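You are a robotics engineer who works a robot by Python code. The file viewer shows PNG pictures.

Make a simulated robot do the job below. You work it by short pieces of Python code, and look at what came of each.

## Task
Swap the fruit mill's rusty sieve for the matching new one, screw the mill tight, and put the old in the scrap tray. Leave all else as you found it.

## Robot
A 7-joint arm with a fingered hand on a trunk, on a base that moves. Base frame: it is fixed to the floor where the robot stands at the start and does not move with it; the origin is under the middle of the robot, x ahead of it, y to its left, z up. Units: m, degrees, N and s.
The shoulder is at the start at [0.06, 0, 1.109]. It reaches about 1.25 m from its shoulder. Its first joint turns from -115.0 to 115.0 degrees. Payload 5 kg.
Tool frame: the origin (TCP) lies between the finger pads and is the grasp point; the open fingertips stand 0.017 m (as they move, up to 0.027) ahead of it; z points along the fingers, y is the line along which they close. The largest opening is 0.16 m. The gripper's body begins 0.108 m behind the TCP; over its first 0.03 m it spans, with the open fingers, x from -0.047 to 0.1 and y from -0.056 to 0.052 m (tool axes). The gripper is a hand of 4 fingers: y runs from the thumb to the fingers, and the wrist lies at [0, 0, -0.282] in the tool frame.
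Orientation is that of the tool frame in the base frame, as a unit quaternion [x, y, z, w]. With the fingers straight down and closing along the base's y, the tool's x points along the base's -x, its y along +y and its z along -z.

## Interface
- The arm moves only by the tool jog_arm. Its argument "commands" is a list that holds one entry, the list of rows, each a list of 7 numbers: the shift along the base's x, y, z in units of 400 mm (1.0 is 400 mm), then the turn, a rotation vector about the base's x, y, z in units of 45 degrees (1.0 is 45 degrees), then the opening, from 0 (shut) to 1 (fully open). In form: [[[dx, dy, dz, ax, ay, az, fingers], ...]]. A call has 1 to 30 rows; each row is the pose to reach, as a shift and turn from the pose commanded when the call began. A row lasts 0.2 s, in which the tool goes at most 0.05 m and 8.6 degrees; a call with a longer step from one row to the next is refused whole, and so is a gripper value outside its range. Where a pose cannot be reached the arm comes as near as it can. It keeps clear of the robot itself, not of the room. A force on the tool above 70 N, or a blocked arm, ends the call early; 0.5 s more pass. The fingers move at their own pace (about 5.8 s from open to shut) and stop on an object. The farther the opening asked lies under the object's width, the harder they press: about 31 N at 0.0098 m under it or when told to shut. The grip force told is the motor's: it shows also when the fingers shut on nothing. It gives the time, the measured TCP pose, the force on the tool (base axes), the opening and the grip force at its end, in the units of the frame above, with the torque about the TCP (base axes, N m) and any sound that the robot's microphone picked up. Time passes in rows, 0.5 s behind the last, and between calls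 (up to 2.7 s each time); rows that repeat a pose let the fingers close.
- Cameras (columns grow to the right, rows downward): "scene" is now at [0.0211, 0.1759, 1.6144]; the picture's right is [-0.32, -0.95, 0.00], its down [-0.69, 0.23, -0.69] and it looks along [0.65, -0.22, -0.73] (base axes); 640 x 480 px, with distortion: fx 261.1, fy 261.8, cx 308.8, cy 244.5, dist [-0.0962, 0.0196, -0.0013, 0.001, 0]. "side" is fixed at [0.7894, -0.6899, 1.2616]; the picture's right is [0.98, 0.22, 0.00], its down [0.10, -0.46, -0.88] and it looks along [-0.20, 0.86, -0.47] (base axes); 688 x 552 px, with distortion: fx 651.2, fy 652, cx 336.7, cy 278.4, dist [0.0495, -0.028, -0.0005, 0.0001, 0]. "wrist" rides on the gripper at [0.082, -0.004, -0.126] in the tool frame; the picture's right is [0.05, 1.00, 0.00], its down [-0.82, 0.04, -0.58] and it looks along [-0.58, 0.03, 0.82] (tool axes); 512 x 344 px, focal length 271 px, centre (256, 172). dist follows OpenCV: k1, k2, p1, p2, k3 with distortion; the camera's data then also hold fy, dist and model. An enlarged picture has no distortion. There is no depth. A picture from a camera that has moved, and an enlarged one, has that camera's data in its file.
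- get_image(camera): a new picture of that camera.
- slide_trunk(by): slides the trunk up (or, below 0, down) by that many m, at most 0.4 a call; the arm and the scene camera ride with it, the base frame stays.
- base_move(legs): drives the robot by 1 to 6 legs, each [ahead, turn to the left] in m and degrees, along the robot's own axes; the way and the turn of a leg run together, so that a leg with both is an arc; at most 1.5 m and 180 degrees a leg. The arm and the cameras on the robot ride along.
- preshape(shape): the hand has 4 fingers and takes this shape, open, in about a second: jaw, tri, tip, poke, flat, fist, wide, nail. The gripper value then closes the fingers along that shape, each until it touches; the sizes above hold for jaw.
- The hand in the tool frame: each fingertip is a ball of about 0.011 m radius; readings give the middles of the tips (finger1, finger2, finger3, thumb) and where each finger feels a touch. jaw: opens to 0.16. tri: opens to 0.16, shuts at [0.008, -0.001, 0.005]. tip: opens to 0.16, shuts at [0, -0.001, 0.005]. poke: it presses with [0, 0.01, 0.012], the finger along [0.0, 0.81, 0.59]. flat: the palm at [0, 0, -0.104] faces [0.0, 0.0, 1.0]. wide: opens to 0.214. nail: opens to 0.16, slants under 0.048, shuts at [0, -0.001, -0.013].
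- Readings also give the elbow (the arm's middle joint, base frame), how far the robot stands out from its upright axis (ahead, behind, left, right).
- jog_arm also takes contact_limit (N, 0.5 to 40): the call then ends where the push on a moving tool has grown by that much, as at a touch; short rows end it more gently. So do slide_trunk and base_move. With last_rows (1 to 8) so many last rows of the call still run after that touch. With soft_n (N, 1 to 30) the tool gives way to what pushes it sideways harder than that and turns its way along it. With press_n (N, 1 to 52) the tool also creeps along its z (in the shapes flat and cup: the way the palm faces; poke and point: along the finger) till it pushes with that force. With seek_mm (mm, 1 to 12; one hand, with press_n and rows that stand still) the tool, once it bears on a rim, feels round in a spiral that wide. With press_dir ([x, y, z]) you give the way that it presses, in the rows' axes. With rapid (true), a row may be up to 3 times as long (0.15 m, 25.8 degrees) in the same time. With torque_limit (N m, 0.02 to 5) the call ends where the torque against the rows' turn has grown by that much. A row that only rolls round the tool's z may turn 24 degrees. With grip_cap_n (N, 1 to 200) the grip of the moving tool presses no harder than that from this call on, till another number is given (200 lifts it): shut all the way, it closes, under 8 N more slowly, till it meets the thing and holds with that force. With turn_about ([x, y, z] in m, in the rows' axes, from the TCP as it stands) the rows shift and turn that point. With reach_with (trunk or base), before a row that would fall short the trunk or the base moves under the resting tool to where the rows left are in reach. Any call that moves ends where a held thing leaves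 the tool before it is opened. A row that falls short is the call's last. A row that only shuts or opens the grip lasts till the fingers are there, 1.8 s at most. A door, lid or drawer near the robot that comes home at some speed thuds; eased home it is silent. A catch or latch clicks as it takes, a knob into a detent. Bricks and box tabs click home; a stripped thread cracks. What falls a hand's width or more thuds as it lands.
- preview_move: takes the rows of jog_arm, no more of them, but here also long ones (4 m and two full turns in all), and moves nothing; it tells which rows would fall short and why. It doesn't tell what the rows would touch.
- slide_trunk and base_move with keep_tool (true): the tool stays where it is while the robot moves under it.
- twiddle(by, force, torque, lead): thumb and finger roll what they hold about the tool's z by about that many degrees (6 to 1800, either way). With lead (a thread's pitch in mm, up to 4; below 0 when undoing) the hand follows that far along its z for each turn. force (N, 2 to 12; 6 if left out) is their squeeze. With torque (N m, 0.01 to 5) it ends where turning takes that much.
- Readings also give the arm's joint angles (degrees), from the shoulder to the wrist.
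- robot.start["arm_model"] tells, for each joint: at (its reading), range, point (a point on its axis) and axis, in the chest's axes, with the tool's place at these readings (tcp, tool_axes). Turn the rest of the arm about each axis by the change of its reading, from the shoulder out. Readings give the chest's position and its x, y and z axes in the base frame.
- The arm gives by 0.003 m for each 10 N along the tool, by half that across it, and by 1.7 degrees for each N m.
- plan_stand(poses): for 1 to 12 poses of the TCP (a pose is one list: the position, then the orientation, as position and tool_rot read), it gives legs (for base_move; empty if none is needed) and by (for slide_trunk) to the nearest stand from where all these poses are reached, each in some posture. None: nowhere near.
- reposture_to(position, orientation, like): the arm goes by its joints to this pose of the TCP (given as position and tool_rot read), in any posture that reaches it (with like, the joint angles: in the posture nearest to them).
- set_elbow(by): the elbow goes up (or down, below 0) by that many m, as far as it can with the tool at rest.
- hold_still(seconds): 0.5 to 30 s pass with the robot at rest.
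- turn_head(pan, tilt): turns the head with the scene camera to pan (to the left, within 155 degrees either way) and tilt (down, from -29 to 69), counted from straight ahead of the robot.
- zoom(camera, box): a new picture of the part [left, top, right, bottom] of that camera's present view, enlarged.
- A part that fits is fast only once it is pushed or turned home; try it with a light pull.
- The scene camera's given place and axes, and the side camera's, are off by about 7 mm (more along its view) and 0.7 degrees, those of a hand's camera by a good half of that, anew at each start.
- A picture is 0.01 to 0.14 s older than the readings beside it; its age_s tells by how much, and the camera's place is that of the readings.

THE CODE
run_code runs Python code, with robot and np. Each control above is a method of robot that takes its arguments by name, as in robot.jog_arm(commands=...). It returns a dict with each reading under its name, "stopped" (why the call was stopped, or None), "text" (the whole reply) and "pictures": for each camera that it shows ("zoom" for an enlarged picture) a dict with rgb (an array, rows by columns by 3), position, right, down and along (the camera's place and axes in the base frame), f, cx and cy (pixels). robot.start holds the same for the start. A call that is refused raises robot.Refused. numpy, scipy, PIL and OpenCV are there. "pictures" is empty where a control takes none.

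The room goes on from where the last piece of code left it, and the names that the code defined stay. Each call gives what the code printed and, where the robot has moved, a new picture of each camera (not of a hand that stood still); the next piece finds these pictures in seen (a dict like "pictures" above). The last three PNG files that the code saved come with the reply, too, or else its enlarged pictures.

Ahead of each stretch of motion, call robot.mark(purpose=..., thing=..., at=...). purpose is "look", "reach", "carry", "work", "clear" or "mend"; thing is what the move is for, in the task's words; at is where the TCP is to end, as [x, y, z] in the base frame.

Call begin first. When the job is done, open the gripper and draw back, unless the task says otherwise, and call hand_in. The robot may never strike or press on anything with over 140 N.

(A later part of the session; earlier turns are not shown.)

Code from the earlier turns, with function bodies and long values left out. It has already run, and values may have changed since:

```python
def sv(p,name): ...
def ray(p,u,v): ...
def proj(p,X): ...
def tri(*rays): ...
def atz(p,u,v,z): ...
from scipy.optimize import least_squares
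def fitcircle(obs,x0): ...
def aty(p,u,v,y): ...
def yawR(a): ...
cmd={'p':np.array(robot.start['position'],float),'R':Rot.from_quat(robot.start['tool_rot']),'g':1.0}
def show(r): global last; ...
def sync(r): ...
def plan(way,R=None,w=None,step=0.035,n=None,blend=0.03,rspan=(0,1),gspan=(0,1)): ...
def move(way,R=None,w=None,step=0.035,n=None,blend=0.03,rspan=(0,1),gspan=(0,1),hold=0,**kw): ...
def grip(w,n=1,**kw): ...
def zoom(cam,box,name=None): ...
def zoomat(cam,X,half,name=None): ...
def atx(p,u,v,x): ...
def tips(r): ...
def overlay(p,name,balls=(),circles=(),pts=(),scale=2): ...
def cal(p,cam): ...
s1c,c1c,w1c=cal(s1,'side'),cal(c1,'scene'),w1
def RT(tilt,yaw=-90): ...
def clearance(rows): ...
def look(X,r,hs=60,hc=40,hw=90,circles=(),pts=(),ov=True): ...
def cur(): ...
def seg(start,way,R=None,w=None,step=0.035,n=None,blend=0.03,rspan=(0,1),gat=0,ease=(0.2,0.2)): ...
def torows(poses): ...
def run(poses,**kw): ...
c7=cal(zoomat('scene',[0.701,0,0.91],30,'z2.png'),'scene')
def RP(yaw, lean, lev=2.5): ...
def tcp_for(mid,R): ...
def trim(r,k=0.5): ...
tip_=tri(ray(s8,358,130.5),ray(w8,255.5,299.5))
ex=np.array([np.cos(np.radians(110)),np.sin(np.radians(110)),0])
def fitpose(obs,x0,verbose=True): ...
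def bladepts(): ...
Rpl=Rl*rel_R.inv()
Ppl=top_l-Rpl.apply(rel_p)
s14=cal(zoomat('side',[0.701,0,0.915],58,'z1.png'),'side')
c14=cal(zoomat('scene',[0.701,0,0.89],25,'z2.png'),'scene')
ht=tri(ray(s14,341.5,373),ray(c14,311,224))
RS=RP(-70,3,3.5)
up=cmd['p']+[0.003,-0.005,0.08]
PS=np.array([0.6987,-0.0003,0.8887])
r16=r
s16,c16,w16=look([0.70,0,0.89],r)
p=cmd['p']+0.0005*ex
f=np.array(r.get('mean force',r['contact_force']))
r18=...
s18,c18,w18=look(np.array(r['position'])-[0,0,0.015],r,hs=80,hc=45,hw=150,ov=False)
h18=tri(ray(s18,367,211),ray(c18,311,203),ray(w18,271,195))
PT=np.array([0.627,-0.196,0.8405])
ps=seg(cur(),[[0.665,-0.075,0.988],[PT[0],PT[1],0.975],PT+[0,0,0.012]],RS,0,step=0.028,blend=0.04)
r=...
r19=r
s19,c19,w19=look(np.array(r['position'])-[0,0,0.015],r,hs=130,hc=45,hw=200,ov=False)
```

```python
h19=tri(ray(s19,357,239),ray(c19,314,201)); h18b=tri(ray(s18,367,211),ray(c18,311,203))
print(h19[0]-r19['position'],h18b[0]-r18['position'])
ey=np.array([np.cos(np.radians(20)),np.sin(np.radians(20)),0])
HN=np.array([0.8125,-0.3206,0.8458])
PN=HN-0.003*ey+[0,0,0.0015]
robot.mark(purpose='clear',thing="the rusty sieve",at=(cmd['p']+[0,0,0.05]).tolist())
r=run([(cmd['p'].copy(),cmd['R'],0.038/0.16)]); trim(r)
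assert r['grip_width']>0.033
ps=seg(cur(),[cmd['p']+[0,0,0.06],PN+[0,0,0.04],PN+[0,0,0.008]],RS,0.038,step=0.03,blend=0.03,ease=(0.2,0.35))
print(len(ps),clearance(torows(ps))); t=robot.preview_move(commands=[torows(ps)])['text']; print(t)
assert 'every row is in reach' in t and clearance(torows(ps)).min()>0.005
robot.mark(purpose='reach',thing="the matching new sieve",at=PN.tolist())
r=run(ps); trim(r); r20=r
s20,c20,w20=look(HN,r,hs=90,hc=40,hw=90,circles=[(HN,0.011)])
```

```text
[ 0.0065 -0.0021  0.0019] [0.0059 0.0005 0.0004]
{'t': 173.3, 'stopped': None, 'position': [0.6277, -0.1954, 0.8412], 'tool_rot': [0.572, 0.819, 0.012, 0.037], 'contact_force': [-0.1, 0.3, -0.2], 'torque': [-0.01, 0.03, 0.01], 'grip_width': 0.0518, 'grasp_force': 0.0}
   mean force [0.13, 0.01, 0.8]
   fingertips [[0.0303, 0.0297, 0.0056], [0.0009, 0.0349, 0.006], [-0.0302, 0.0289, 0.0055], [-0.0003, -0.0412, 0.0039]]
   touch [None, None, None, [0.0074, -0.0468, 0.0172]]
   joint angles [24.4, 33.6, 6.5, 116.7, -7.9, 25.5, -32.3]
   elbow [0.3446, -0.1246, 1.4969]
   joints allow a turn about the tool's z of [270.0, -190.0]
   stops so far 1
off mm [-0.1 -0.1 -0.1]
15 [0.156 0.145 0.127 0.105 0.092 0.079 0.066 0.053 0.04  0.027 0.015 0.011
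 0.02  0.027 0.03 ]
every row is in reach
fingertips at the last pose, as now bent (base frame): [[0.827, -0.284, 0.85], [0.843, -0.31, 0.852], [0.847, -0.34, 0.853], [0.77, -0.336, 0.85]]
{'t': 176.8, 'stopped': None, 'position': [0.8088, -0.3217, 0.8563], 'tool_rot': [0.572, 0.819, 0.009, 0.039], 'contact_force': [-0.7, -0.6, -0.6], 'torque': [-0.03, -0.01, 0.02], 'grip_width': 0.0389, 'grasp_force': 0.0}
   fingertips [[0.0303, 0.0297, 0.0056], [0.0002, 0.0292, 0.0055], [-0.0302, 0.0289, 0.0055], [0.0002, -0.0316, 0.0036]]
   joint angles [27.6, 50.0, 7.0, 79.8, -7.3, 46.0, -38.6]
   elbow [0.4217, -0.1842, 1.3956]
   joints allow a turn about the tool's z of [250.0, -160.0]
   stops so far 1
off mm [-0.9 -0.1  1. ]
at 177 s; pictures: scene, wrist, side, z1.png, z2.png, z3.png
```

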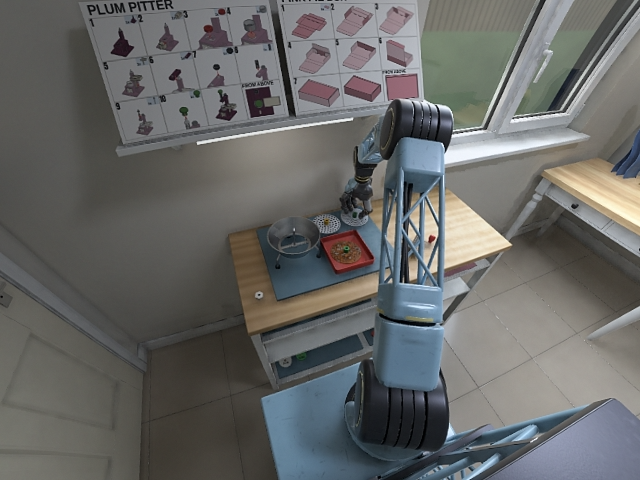

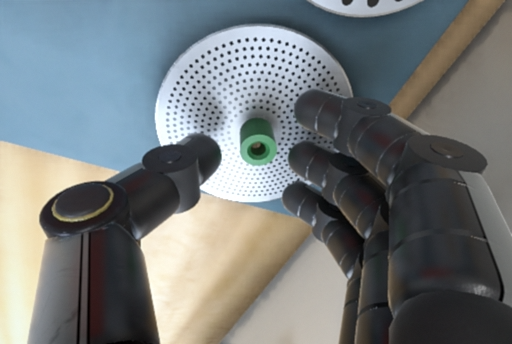

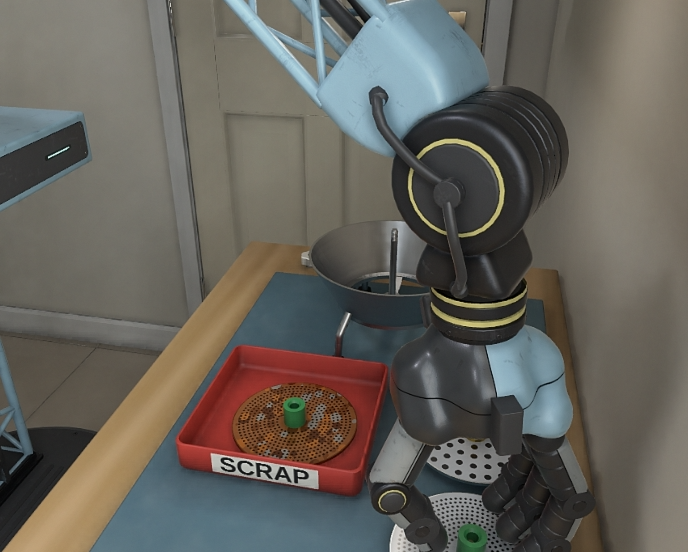

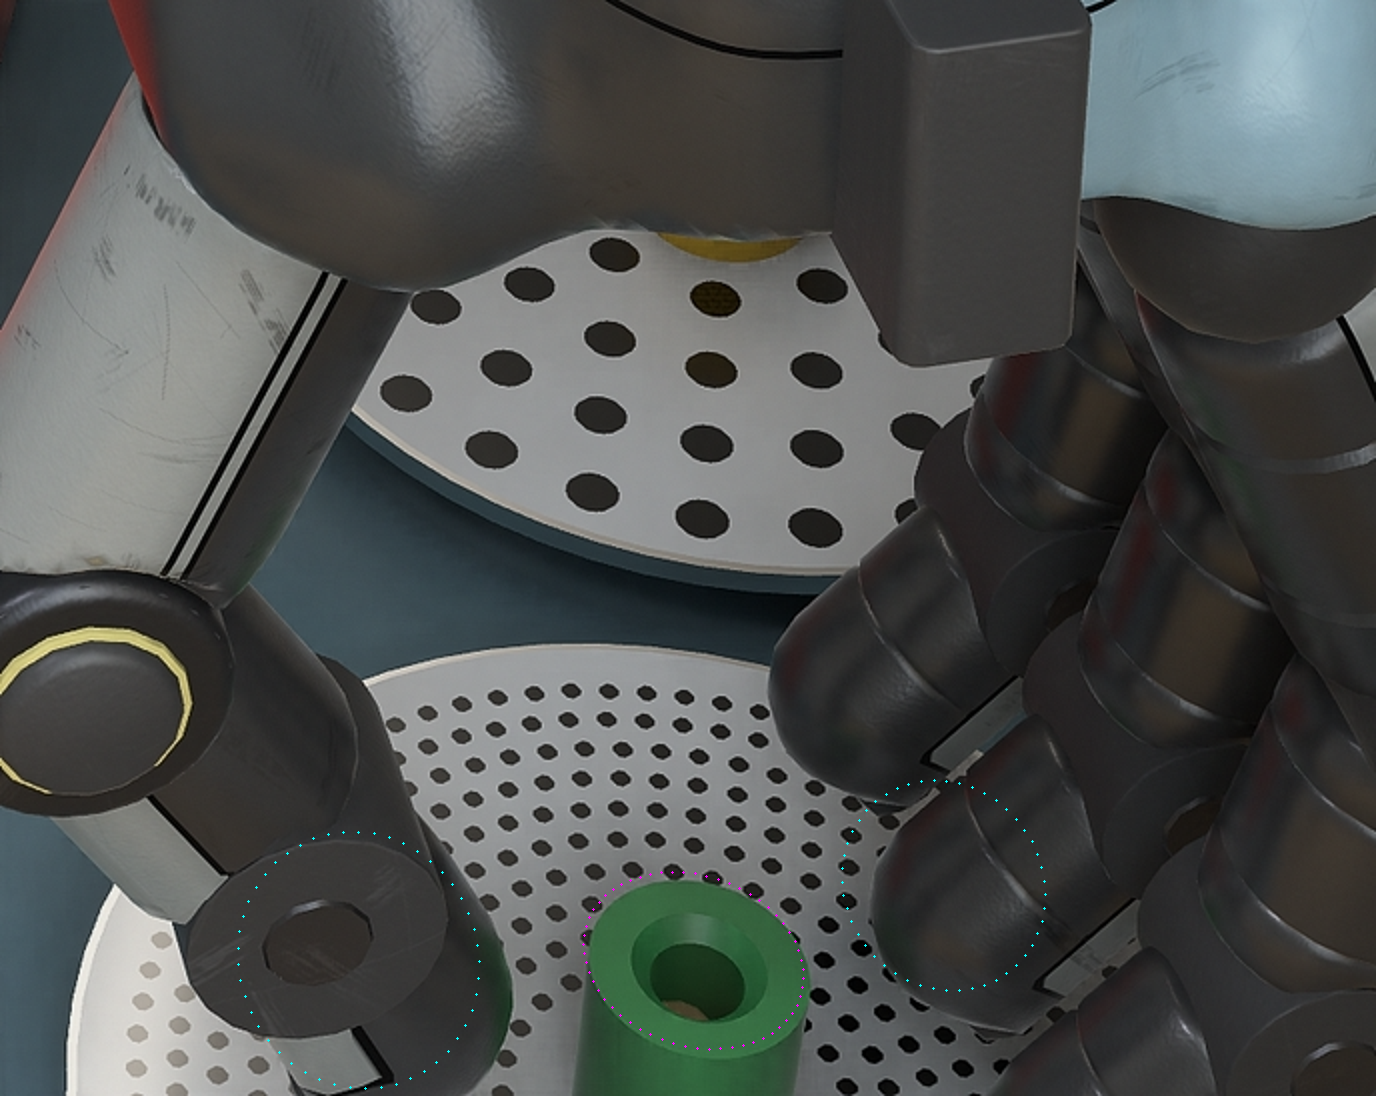

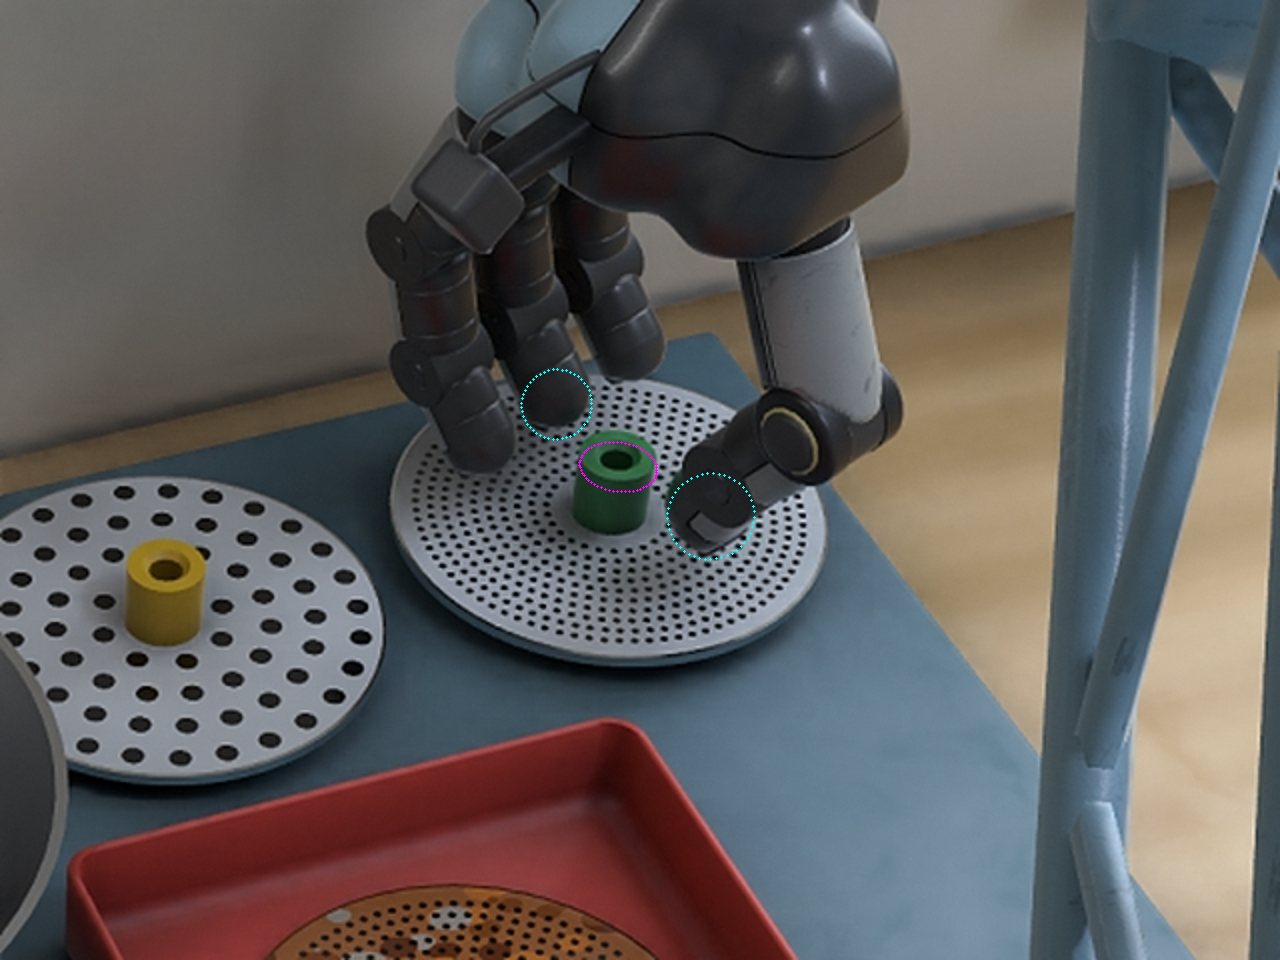

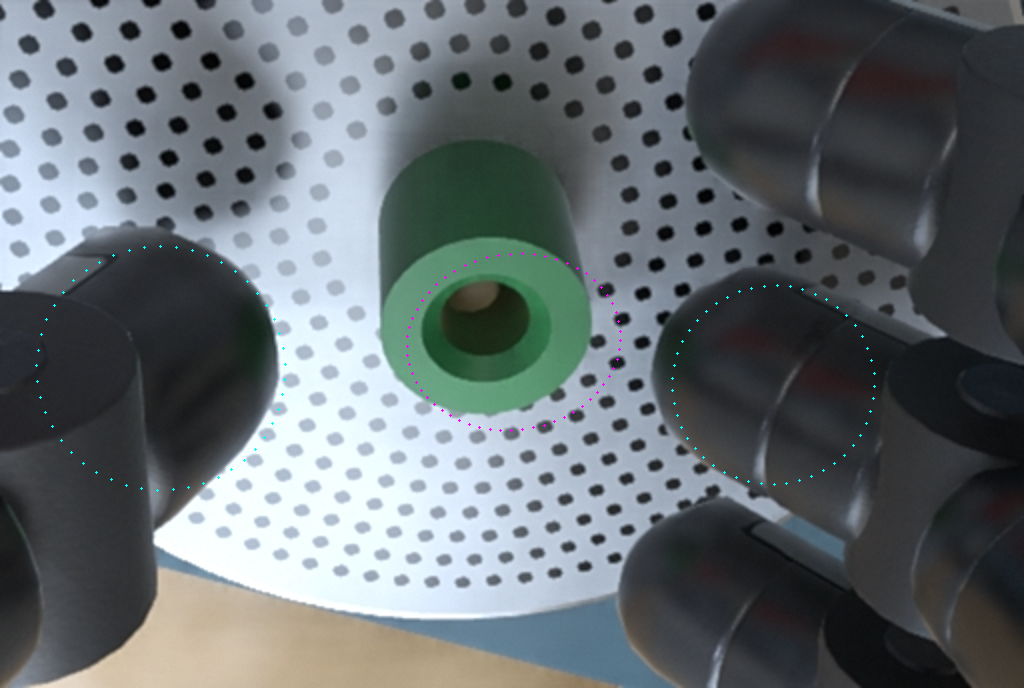

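```python
def incam(p,uv,wpx,D=0.022):
    o,d=ray(p,*uv); depth=D*p['f']/wpx; return o+d*depth/(d@p['along'])
a16=incam(w16,(249.5,162.5),110); a20=incam(w20,(242.7,162),105)
t16=tri(ray(s16,352-5.5,264.5-0.5),ray(w16,249.5,162.5)); t20=tri(ray(s20,349-14,484-13),ray(w20,242.7,162))
print(a16-r16['position'],a20-r20['position']); print(t16,t20); print(t16[0]-r16['position'],t20[0]-r20['position'])
print(np.array(w16['position'])-r16['position'],np.array(w20['position'])-r20['position'],w16['along'],w20['along'])
W20=seen['wrist']
print(fitcircle([(W20,[(155,112),(175,63),(215,32),(258,24),(305,35),(340,65),(353,97),(255,202),(215,197)])],[.81,-.32,.826,.063]))
def discfit(p,pts,Rr=0.063,x0=(.81,-.32,.826)):
    s=least_squares(lambda x:[np.hypot(*(ray(p,u,v)[0]+ray(p,u,v)[1]*(x[2]-p['position'][2])/ray(p,u,v)[1][2]-x)[:2])-Rr for u,v in pts],x0); return s.x.round(4),np.round(s.fun*1000,1)
print(discfit(W20,[(155,112),(175,63),(215,32),(258,24),(305,35),(340,65),(353,97),(255,202),(215,197)]))
```

```text
[ 0.00150274 -0.00156406 -0.00486986] [ 0.00123092  0.0001926  -0.01429283]
(array([6.993e-01, 2.000e-04, 8.874e-01]), [0.0006, 0.0006]) (array([ 0.8095, -0.3193,  0.8457]), [0.0007, 0.0007])
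[ 0.0008  0.001  -0.0009] [ 0.0007  0.0024 -0.0106]
[-0.042   0.0787  0.1196] [-0.0426  0.0798  0.12  ] [ 0.2862 -0.5496 -0.7849] [ 0.2857 -0.5554 -0.7809]
(array([ 0.7662, -0.2419,  0.9763,  0.    ]), array([-0., -0., -0., -0., -0., -0., -0., -0.,  0.]))
(array([ 0.8096, -0.321 ,  0.8235]), array([-0. , -0.4,  0.2,  0. ,  0. ,  0.1,  0. , -0.6,  0.7]))
at 177 s; pictures: none, as the robot has not moved
```

```python
p=cmd['p']+[-0.002,0.0007,-0.0094]
robot.mark(purpose='reach',thing="the matching new sieve",at=p.tolist())
ps=seg(cur(),[p],RS,0.034,n=3)+[(p,RS,0.0)]*6
r=run(ps,grip_cap_n=12); r21=r
s21,c21,w21=look(HN,r,hs=90,hc=40,hw=150,ov=False)
```

```text
{'t': 180.6, 'stopped': None, 'position': [0.807, -0.3225, 0.8457], 'tool_rot': [0.572, 0.819, 0.009, 0.039], 'contact_force': [-2.6, -1.1, -0.4], 'torque': [0.01, -0.06, 0.01], 'grip_width': 0.008, 'grasp_force': 12.1}
   mean force [-2.86, -1.23, -0.24]
   fingertips [[0.0303, 0.0039, 0.0043], [-0.0005, 0.0245, 0.0068], [-0.0299, 0.0042, 0.0043], [-0.0006, -0.0156, 0.0038]]
   touch [None, [-0.0003, 0.0163, 0.0051], None, [0.0019, -0.0059, 0.0035]]
   joint angles [27.6, 50.5, 6.9, 80.2, -7.4, 45.1, -38.6]
   elbow [0.4301, -0.1881, 1.392]
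   joints allow a turn about the tool's z of [250.0, -160.0]
   stops so far 1
at 181 s; pictures: scene, wrist, side, z1.png, z2.png, z3.png
```

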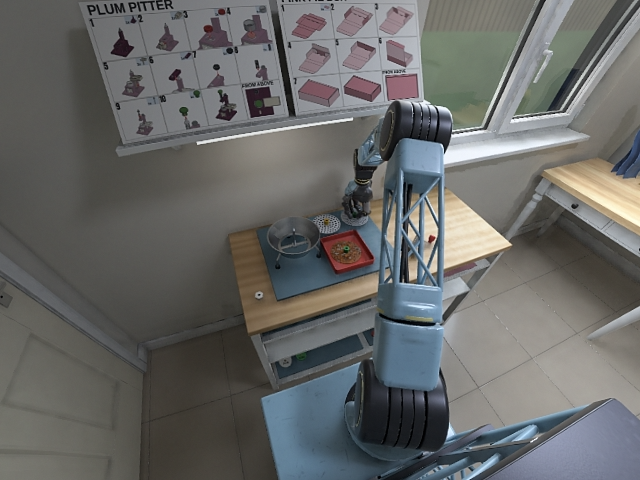

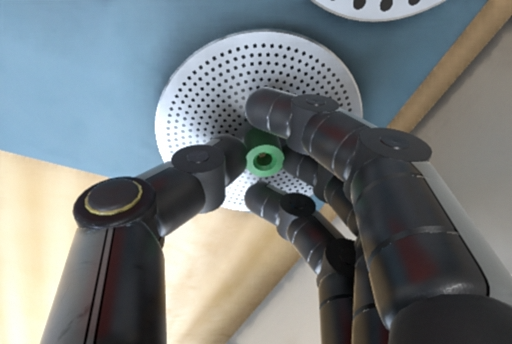

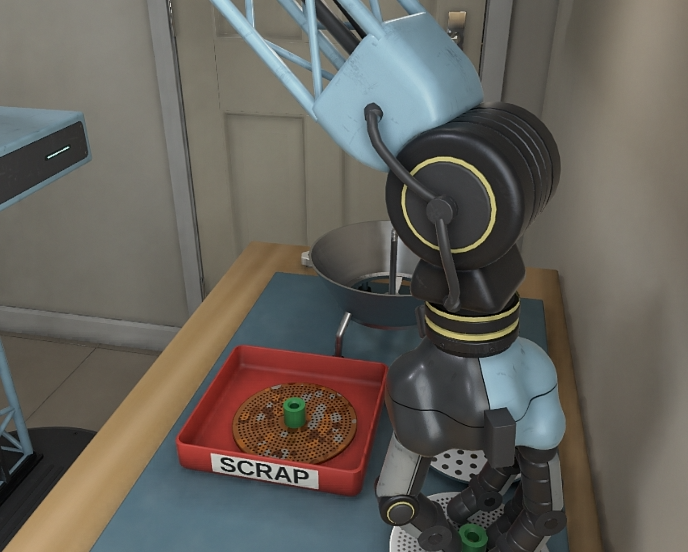

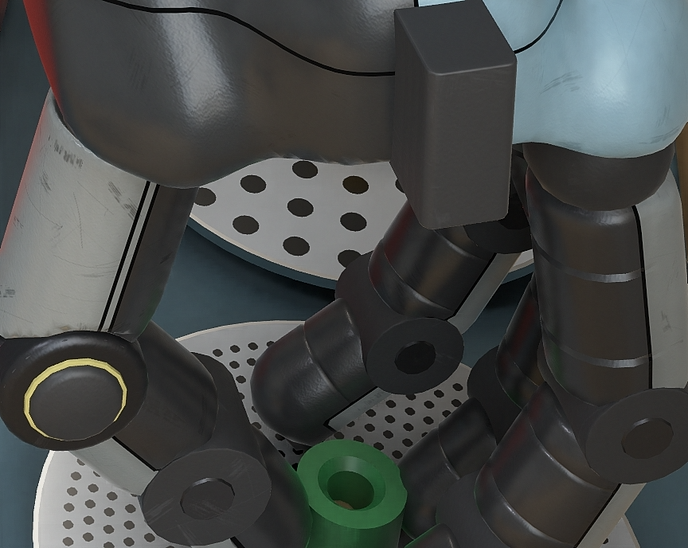

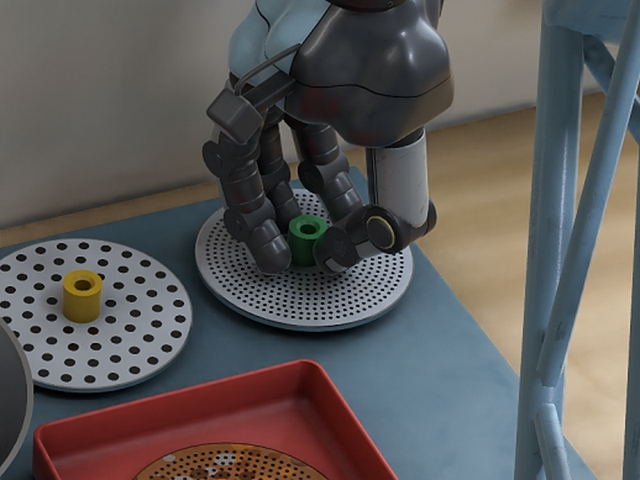

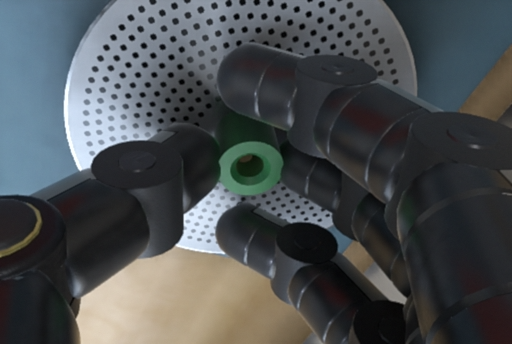

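```python
p0=cmd['p'].copy()
HV=np.array([0.6942,-0.0022,0.9855])
ps=[(p0+[0,0,dz],RS,0.0) for dz in (0.002,0.006,0.011,0.017)]
ps+=seg(ps[-1],[p0+[0,0,0.028],[0.74,-0.26,0.915],[0.685,-0.17,0.975],[0.690,-0.085,0.989],HV],RS,0,step=0.026,blend=0.04,ease=(0.12,0.35))
print(len(ps),clearance(torows(ps))); t=robot.preview_move(commands=[torows(ps)])['text']; print(t)
assert 'every row is in reach' in t and clearance(torows(ps)).min()>0.005
robot.mark(purpose='carry',thing="the matching new sieve",at=[0.695,-0.002,0.888])
r=run(ps+[ps[-1]]*2); trim(r); r22=r
s22,c22,w22=look(np.array(r18['position'])-[0,0,0.015],r,hs=80,hc=45,hw=150,ov=False)
```

```text
25 [0.036 0.033 0.03  0.025 0.021 0.018 0.022 0.025 0.028 0.029 0.028 0.027
 0.025 0.023 0.022 0.02  0.017 0.015 0.013 0.012 0.012 0.012 0.012 0.011
 0.011]
every row is in reach
fingertips at the last pose, as now bent (base frame): [[0.688, 0.027, 0.98], [0.717, 0.006, 0.98], [0.709, -0.029, 0.983], [0.68, -0.008, 0.98]]
{'t': 186.1, 'stopped': None, 'position': [0.6948, -0.0009, 0.9847], 'tool_rot': [0.572, 0.82, 0.008, 0.04], 'contact_force': [0.5, -0.7, -0.7], 'torque': [-0.01, 0.01, 0.01], 'grip_width': 0.0058, 'grasp_force': 12.4}
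   mean force [-0.04, -0.22, -0.97]
   fingertips [[0.0303, 0.0038, 0.0041], [-0.0002, 0.025, 0.0071], [-0.0304, 0.0038, 0.0038], [0.0001, -0.0152, 0.0042]]
   touch [None, [-0.0002, 0.0168, 0.0064], None, [0.0017, -0.0058, 0.0052]]
   joint angles [6.7, 24.4, 9.0, 108.3, -8.1, 43.6, -13.1]
   elbow [0.3017, -0.0199, 1.5443]
   joints allow a turn about the tool's z of [240.0, -200.0]
   stops so far 1
off mm [ 0.6  1.3 -0.8]
at 186 s; pictures: scene, wrist, side, z1.png, z2.png, z3.png
```

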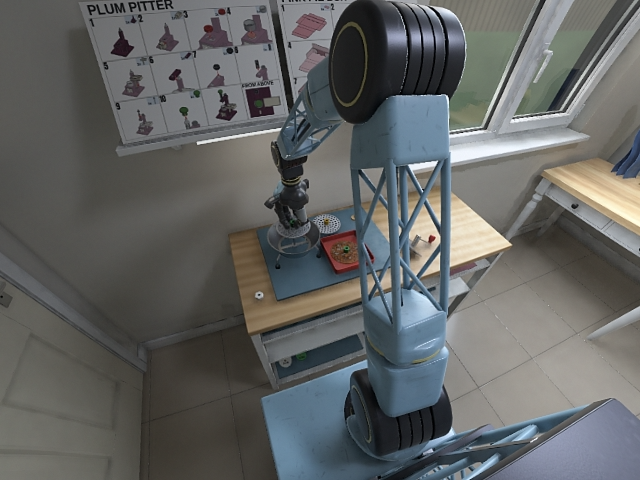

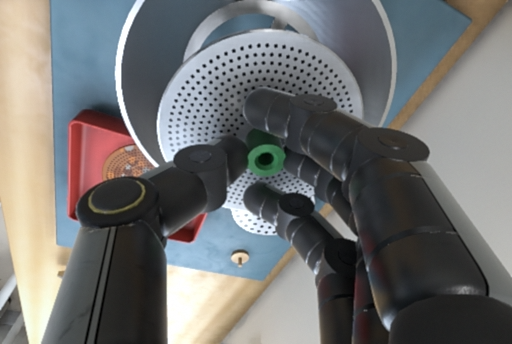

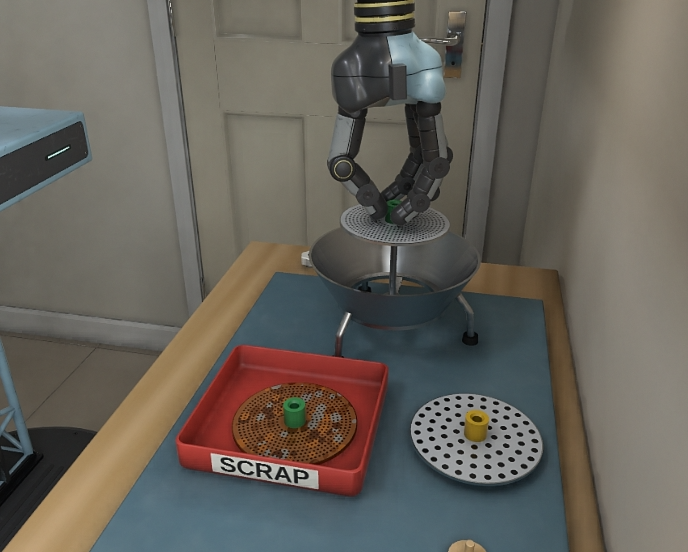

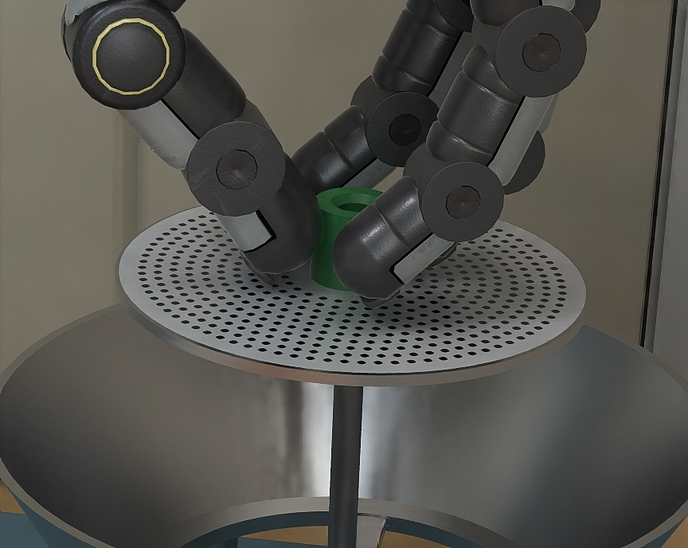

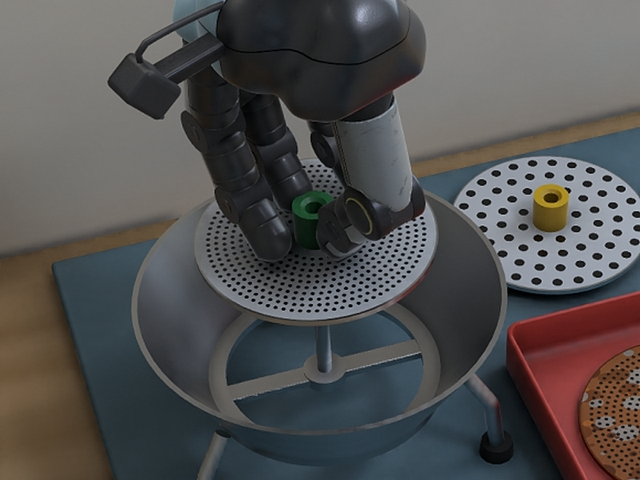

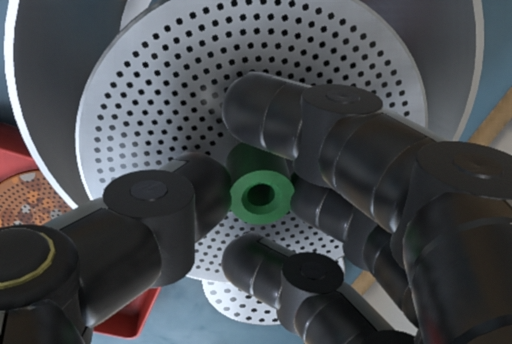

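```python
for nm,c in (('c7',c7),('c14',c14),('c18',c18),('c22',c22)): print(nm,c['position'],c['along'],c['right'])
print('yellow',atz(c1c,537.5,105,0.846),atz(c22,550.5,194,0.846))
POST=tri(ray(s14,352.5,77.5),ray(c14,300.5,66)); print('post',POST)
def fitdisc(obs,x0,Rr=0.063):
    def res(x):
        nrm=np.array([x[3],x[4],1.0]); nrm/=np.linalg.norm(nrm); e1=np.cross([0,1,0],nrm); e1/=np.linalg.norm(e1); e2=np.cross(nrm,e1)
        t=np.linspace(0,2*np.pi,1441); ring=x[:3]+x[5]*(np.outer(np.cos(t),e1)+np.outer(np.sin(t),e2)); out=[]
        for p,pts,hub in obs:
            uv=proj(p,ring); sc=np.linalg.norm(x[:3]-p['position'])/p['f']*1000
            for q in pts:
                i=min(np.argmin(np.linalg.norm(uv-q,axis=1)),len(uv)-2); tg=uv[i+1]-uv[i]; tg/=np.linalg.norm(tg); dv=np.array(q)-uv[i]
                out.append((tg[0]*dv[1]-tg[1]*dv[0])*sc)
            if hub: out+=list((proj(p,x[:3]+0.02*nrm)[0]-hub)*sc)
        return np.array(out)
    s=least_squares(res,np.r_[x0,0,0,Rr],x_scale=[.001]*3+[.02]*2+[.001],diff_step=None); print(np.round(s.fun,1)); return s.x.round(4)
d22=fitdisc([(s22,[(118.5,270),(586,295),(350,373),(200,206.5),(520,234),(200,347),(480,360)],(351,202)),
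         (c22,[(194,243),(438,232),(320,322),(250,306),(400,292),(210,203),(305,158)],(312.5,205))],[0.70,0,0.965]); print(d22)
overlay(s22,'z1.png',circles=[(d22[:3],d22[5]),(d22[:3]+[0,0,0.02],0.011)],pts=[POST[0]]); overlay(c22,'z2.png',circles=[(d22[:3],d22[5]),(d22[:3]+[0,0,0.02],0.011)],pts=[POST[0]])
print('side+wrist hub',tri(ray(s22,351,202),ray(w22,261,198)),'old hub seated',tri(ray(s16,352,264.5),ray(w16,249.5,162.5)),'tip',tip_)
```

```text
c7 [0.0211 0.1758 1.6135] [ 0.6498 -0.2215 -0.7271] [-3.225e-01 -9.466e-01  1.000e-04]
c14 [0.0211 0.1753 1.6137] [ 0.6498 -0.2213 -0.7272] [-3.225e-01 -9.466e-01 -1.000e-04]
c18 [0.0212 0.1757 1.6136] [ 0.6498 -0.2215 -0.7271] [-3.225e-01 -9.466e-01  1.000e-04]
c22 [0.0211 0.1757 1.6137] [ 0.6498 -0.2215 -0.7271] [-3.225e-01 -9.466e-01  1.000e-04]
yellow [ 0.8143 -0.1825  0.846 ] [ 0.8158 -0.1822  0.846 ]
post (array([ 7.012e-01, -5.000e-04,  9.543e-01]), [0.0004, 0.0004])
[ 0.4 -0.2  0.6 -0.4 -2.3  1.4 -0.6  1.6  0.5  1.   0.3  0.8 -1.7 -1.4
  0.8  0.7  1.2  0.8]
[ 7.009e-01 -3.000e-04  9.653e-01  1.630e-02  9.500e-03  6.230e-02]
side+wrist hub (array([6.991e-01, 9.000e-04, 9.852e-01]), [0.0004, 0.0004]) old hub seated (array([6.999e-01, 2.000e-04, 8.872e-01]), [0.0012, 0.0012]) tip (array([ 0.7002, -0.001 ,  0.9539]), [0.0008, 0.0008])
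at 186 s; pictures: z1.png, z2.png
```

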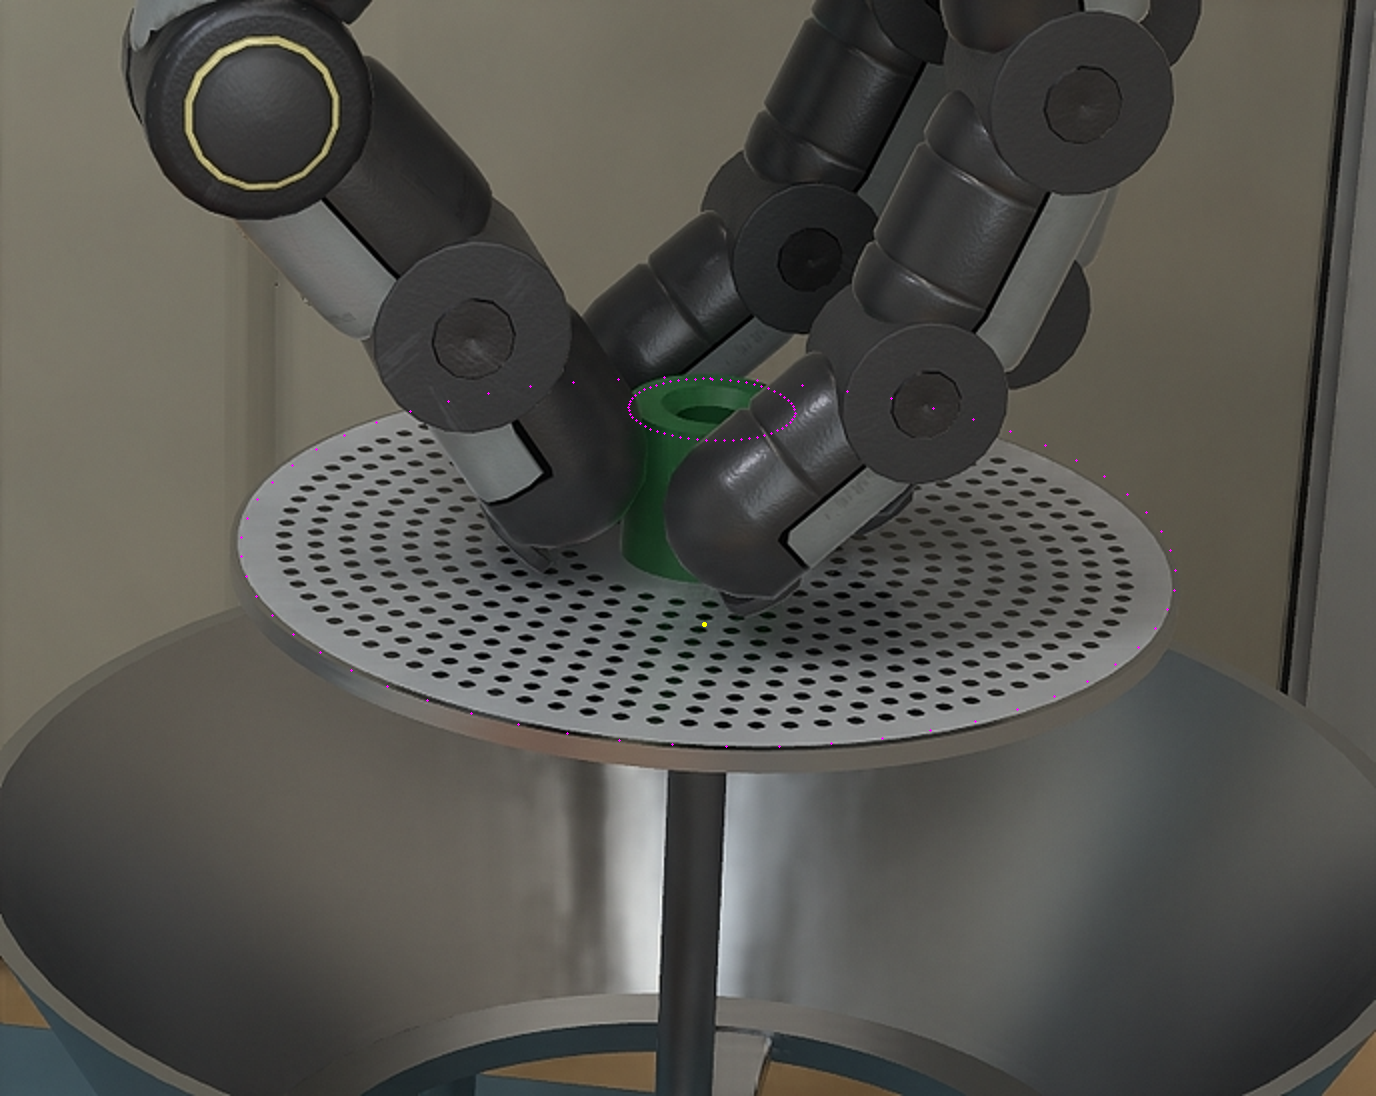

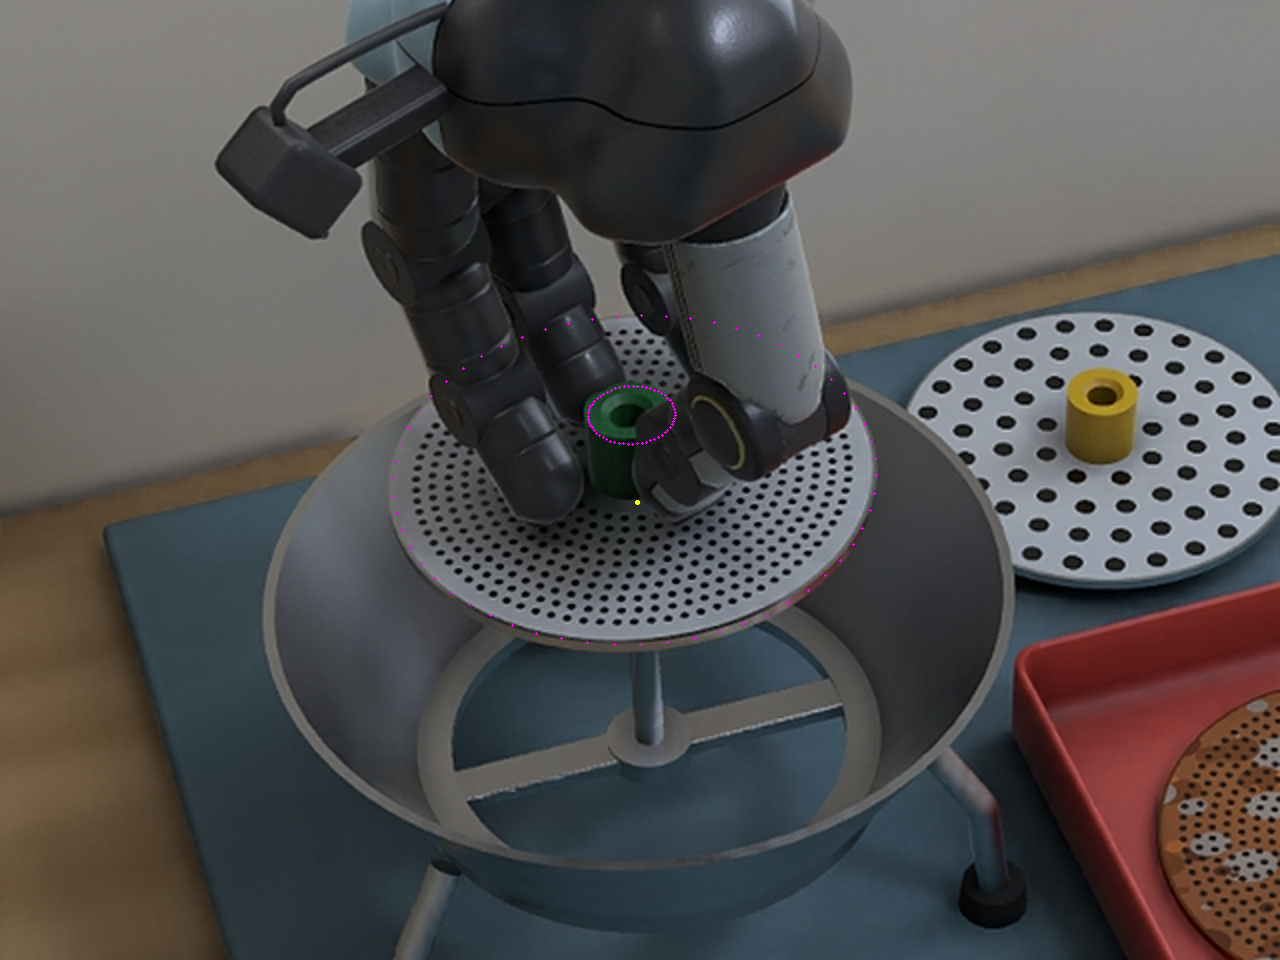

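```python
p1=cmd['p']+[0.0004,-0.0005,0]
dz=[0.003,0.006,0.008,0.010,0.012,0.015,0.019]+list(np.arange(0.024,0.090,0.005))+[0.092,0.094,0.096,0.098,0.100,0.102]
ps=[(p1-[0,0,d],RS,0.0) for d in dz]; print(len(ps))
robot.mark(purpose='carry',thing="the matching new sieve",at=(p1-[0,0,0.098]).tolist())
r=run(ps,contact_limit=5); r23=r
s23,c23,w23=look([0.70,0,0.89],r,ov=False,circles=[(ht[0],0.011)])
```

```text
27
{'t': 192.1, 'stopped': "stopped in row 27: the force on the tool changed by as much as was asked; the commanded pose now lies on the row's line, as far along as the tool got", 'position': [0.6952, -0.003, 0.888], 'tool_rot': [0.573, 0.819, 0.01, 0.039], 'contact_force': [-1.3, -0.6, 2.0], 'torque': [0.03, -0.02, -0.02], 'grip_width': 0.0058, 'grasp_force': 11.8}
   fingertips [[0.0303, 0.0038, 0.0041], [-0.0005, 0.0246, 0.0057], [-0.0304, 0.0038, 0.0038], [0.0001, -0.0152, 0.0042]]
   touch [None, [0.0007, 0.0169, 0.0062], None, [0.0017, -0.0047, 0.0045]]
   joint angles [5.1, 32.0, 7.1, 110.9, -10.2, 33.3, -11.1]
   elbow [0.3604, -0.0227, 1.5067]
   joints allow a turn about the tool's z of [240.0, -200.0]
   stops so far 1
   stopped in row 27 the force on the tool changed by as much as was asked; the commanded pose now lies on the row's line, as far along as the tool got
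at 192 s; pictures: scene, wrist, side, z1.png, z2.png, z3.png
```

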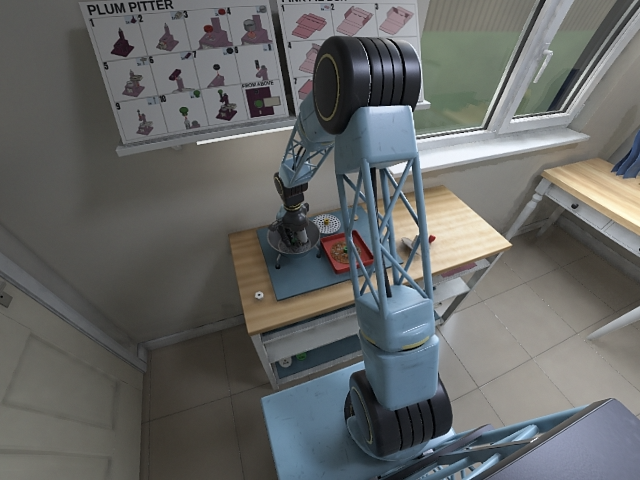

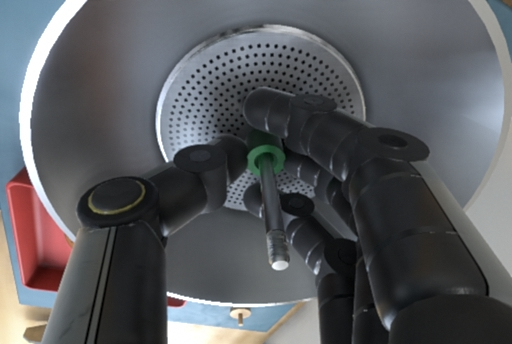

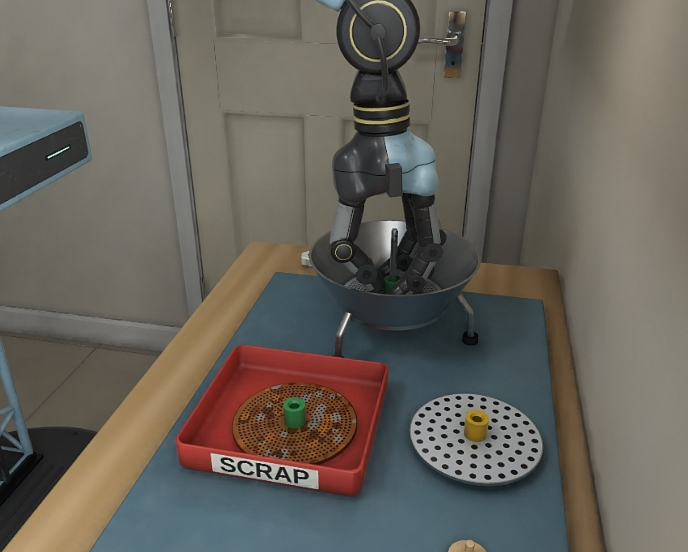

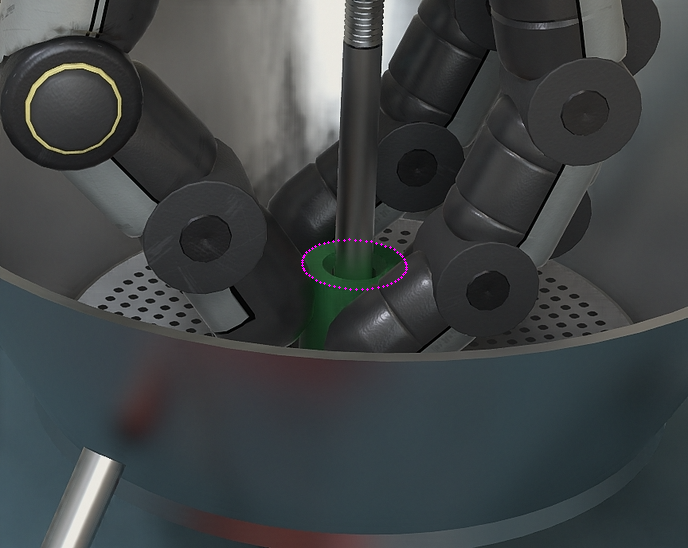

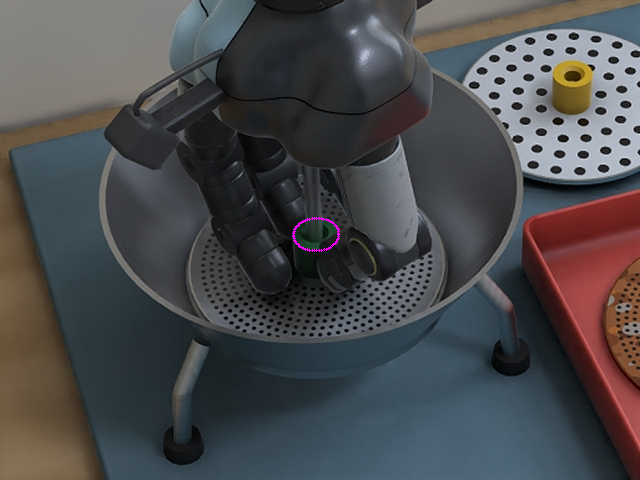

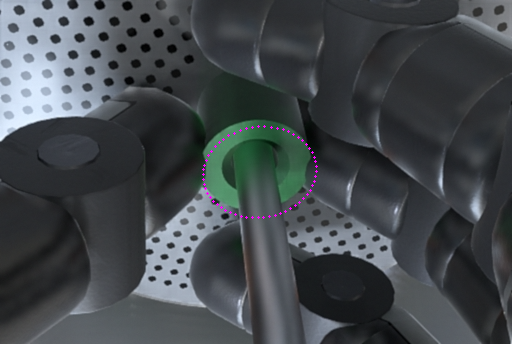

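```python
robot.mark(purpose='clear',thing="the matching new sieve",at=[0.698,-0.001,0.98])
r=run([(cmd['p']+[0.002,0.001,0.0012],RS,0.044/0.16)]*6); trim(r)
assert r['grip_width']>0.036
PG=np.array([0.5802,-0.5032,0.8471])
p0=cmd['p'].copy()
ps=seg(cur(),[[p0[0],p0[1],0.983],[0.665,-0.17,0.983],PG+[0.003,-0.005,0.075],PG],Rpl,0.044,step=0.036,blend=0.035,rspan=(0.25,0.8),ease=(0.25,0.35))
print(len(ps),clearance(torows(ps)).min()); t=robot.preview_move(commands=[torows(ps)])['text']; print(t)
assert 'every row is in reach' in t and clearance(torows(ps)).min()>0.005
robot.mark(purpose='reach',thing="the mill's crank",at=PG.tolist())
r=run(ps); trim(r); r24=r
c24=cal(zoomat('scene',Ppl,35,'z1.png'),'scene'); w24=zoomat('wrist',np.array(r['position'])-[0,0,0.02],190,'z2.png')
c25=cal(zoomat('scene',[0.701,0,0.89],25,'z3.png'),'scene')
```

```text
{'t': 193.8, 'stopped': None, 'position': [0.696, -0.0033, 0.8885], 'tool_rot': [0.573, 0.819, 0.01, 0.039], 'contact_force': [-1.3, -0.3, -0.4], 'torque': [0.02, -0.01, -0.02], 'grip_width': 0.0466, 'grasp_force': 0.1}
   mean force [-0.27, 0.05, 0.08]
   fingertips [[0.0309, 0.032, 0.0059], [0.0001, 0.0414, 0.0061], [-0.0302, 0.0313, 0.0059], [0.0, -0.0337, 0.0038]]
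   joint angles [5.1, 32.1, 7.2, 110.6, -10.2, 33.6, -11.0]
   elbow [0.3603, -0.021, 1.5063]
   joints allow a turn about the tool's z of [240.0, -200.0]
   stops so far 1
off mm [-1.2 -1.3 -0.7]
28 0.016
every row is in reach
fingertips at the last pose, as now bent (base frame): [[0.6, -0.463, 0.846], [0.618, -0.488, 0.84], [0.62, -0.519, 0.835], [0.548, -0.513, 0.844]]
{'t': 199.8, 'stopped': None, 'position': [0.5806, -0.5023, 0.8474], 'tool_rot': [0.575, 0.813, 0.043, -0.078], 'contact_force': [0.8, -0.5, 0.5], 'torque': [0.0, 0.0, 0.03], 'grip_width': 0.0441, 'grasp_force': 0.0}
   fingertips [[0.0309, 0.032, 0.0059], [-0.0004, 0.0331, 0.0062], [-0.0302, 0.0313, 0.0059], [0.0, -0.0337, 0.0038]]
   joint angles [48.6, 48.7, 5.2, 84.2, -0.6, 56.8, -64.1]
   elbow [0.3289, -0.3021, 1.4057]
   joints allow a turn about the tool's z of [270.0, -140.0]
   stops so far 1
off mm [0.4 0.9 0.3]
at 200 s; pictures: scene, wrist, side, z1.png, z2.png, z3.png
```

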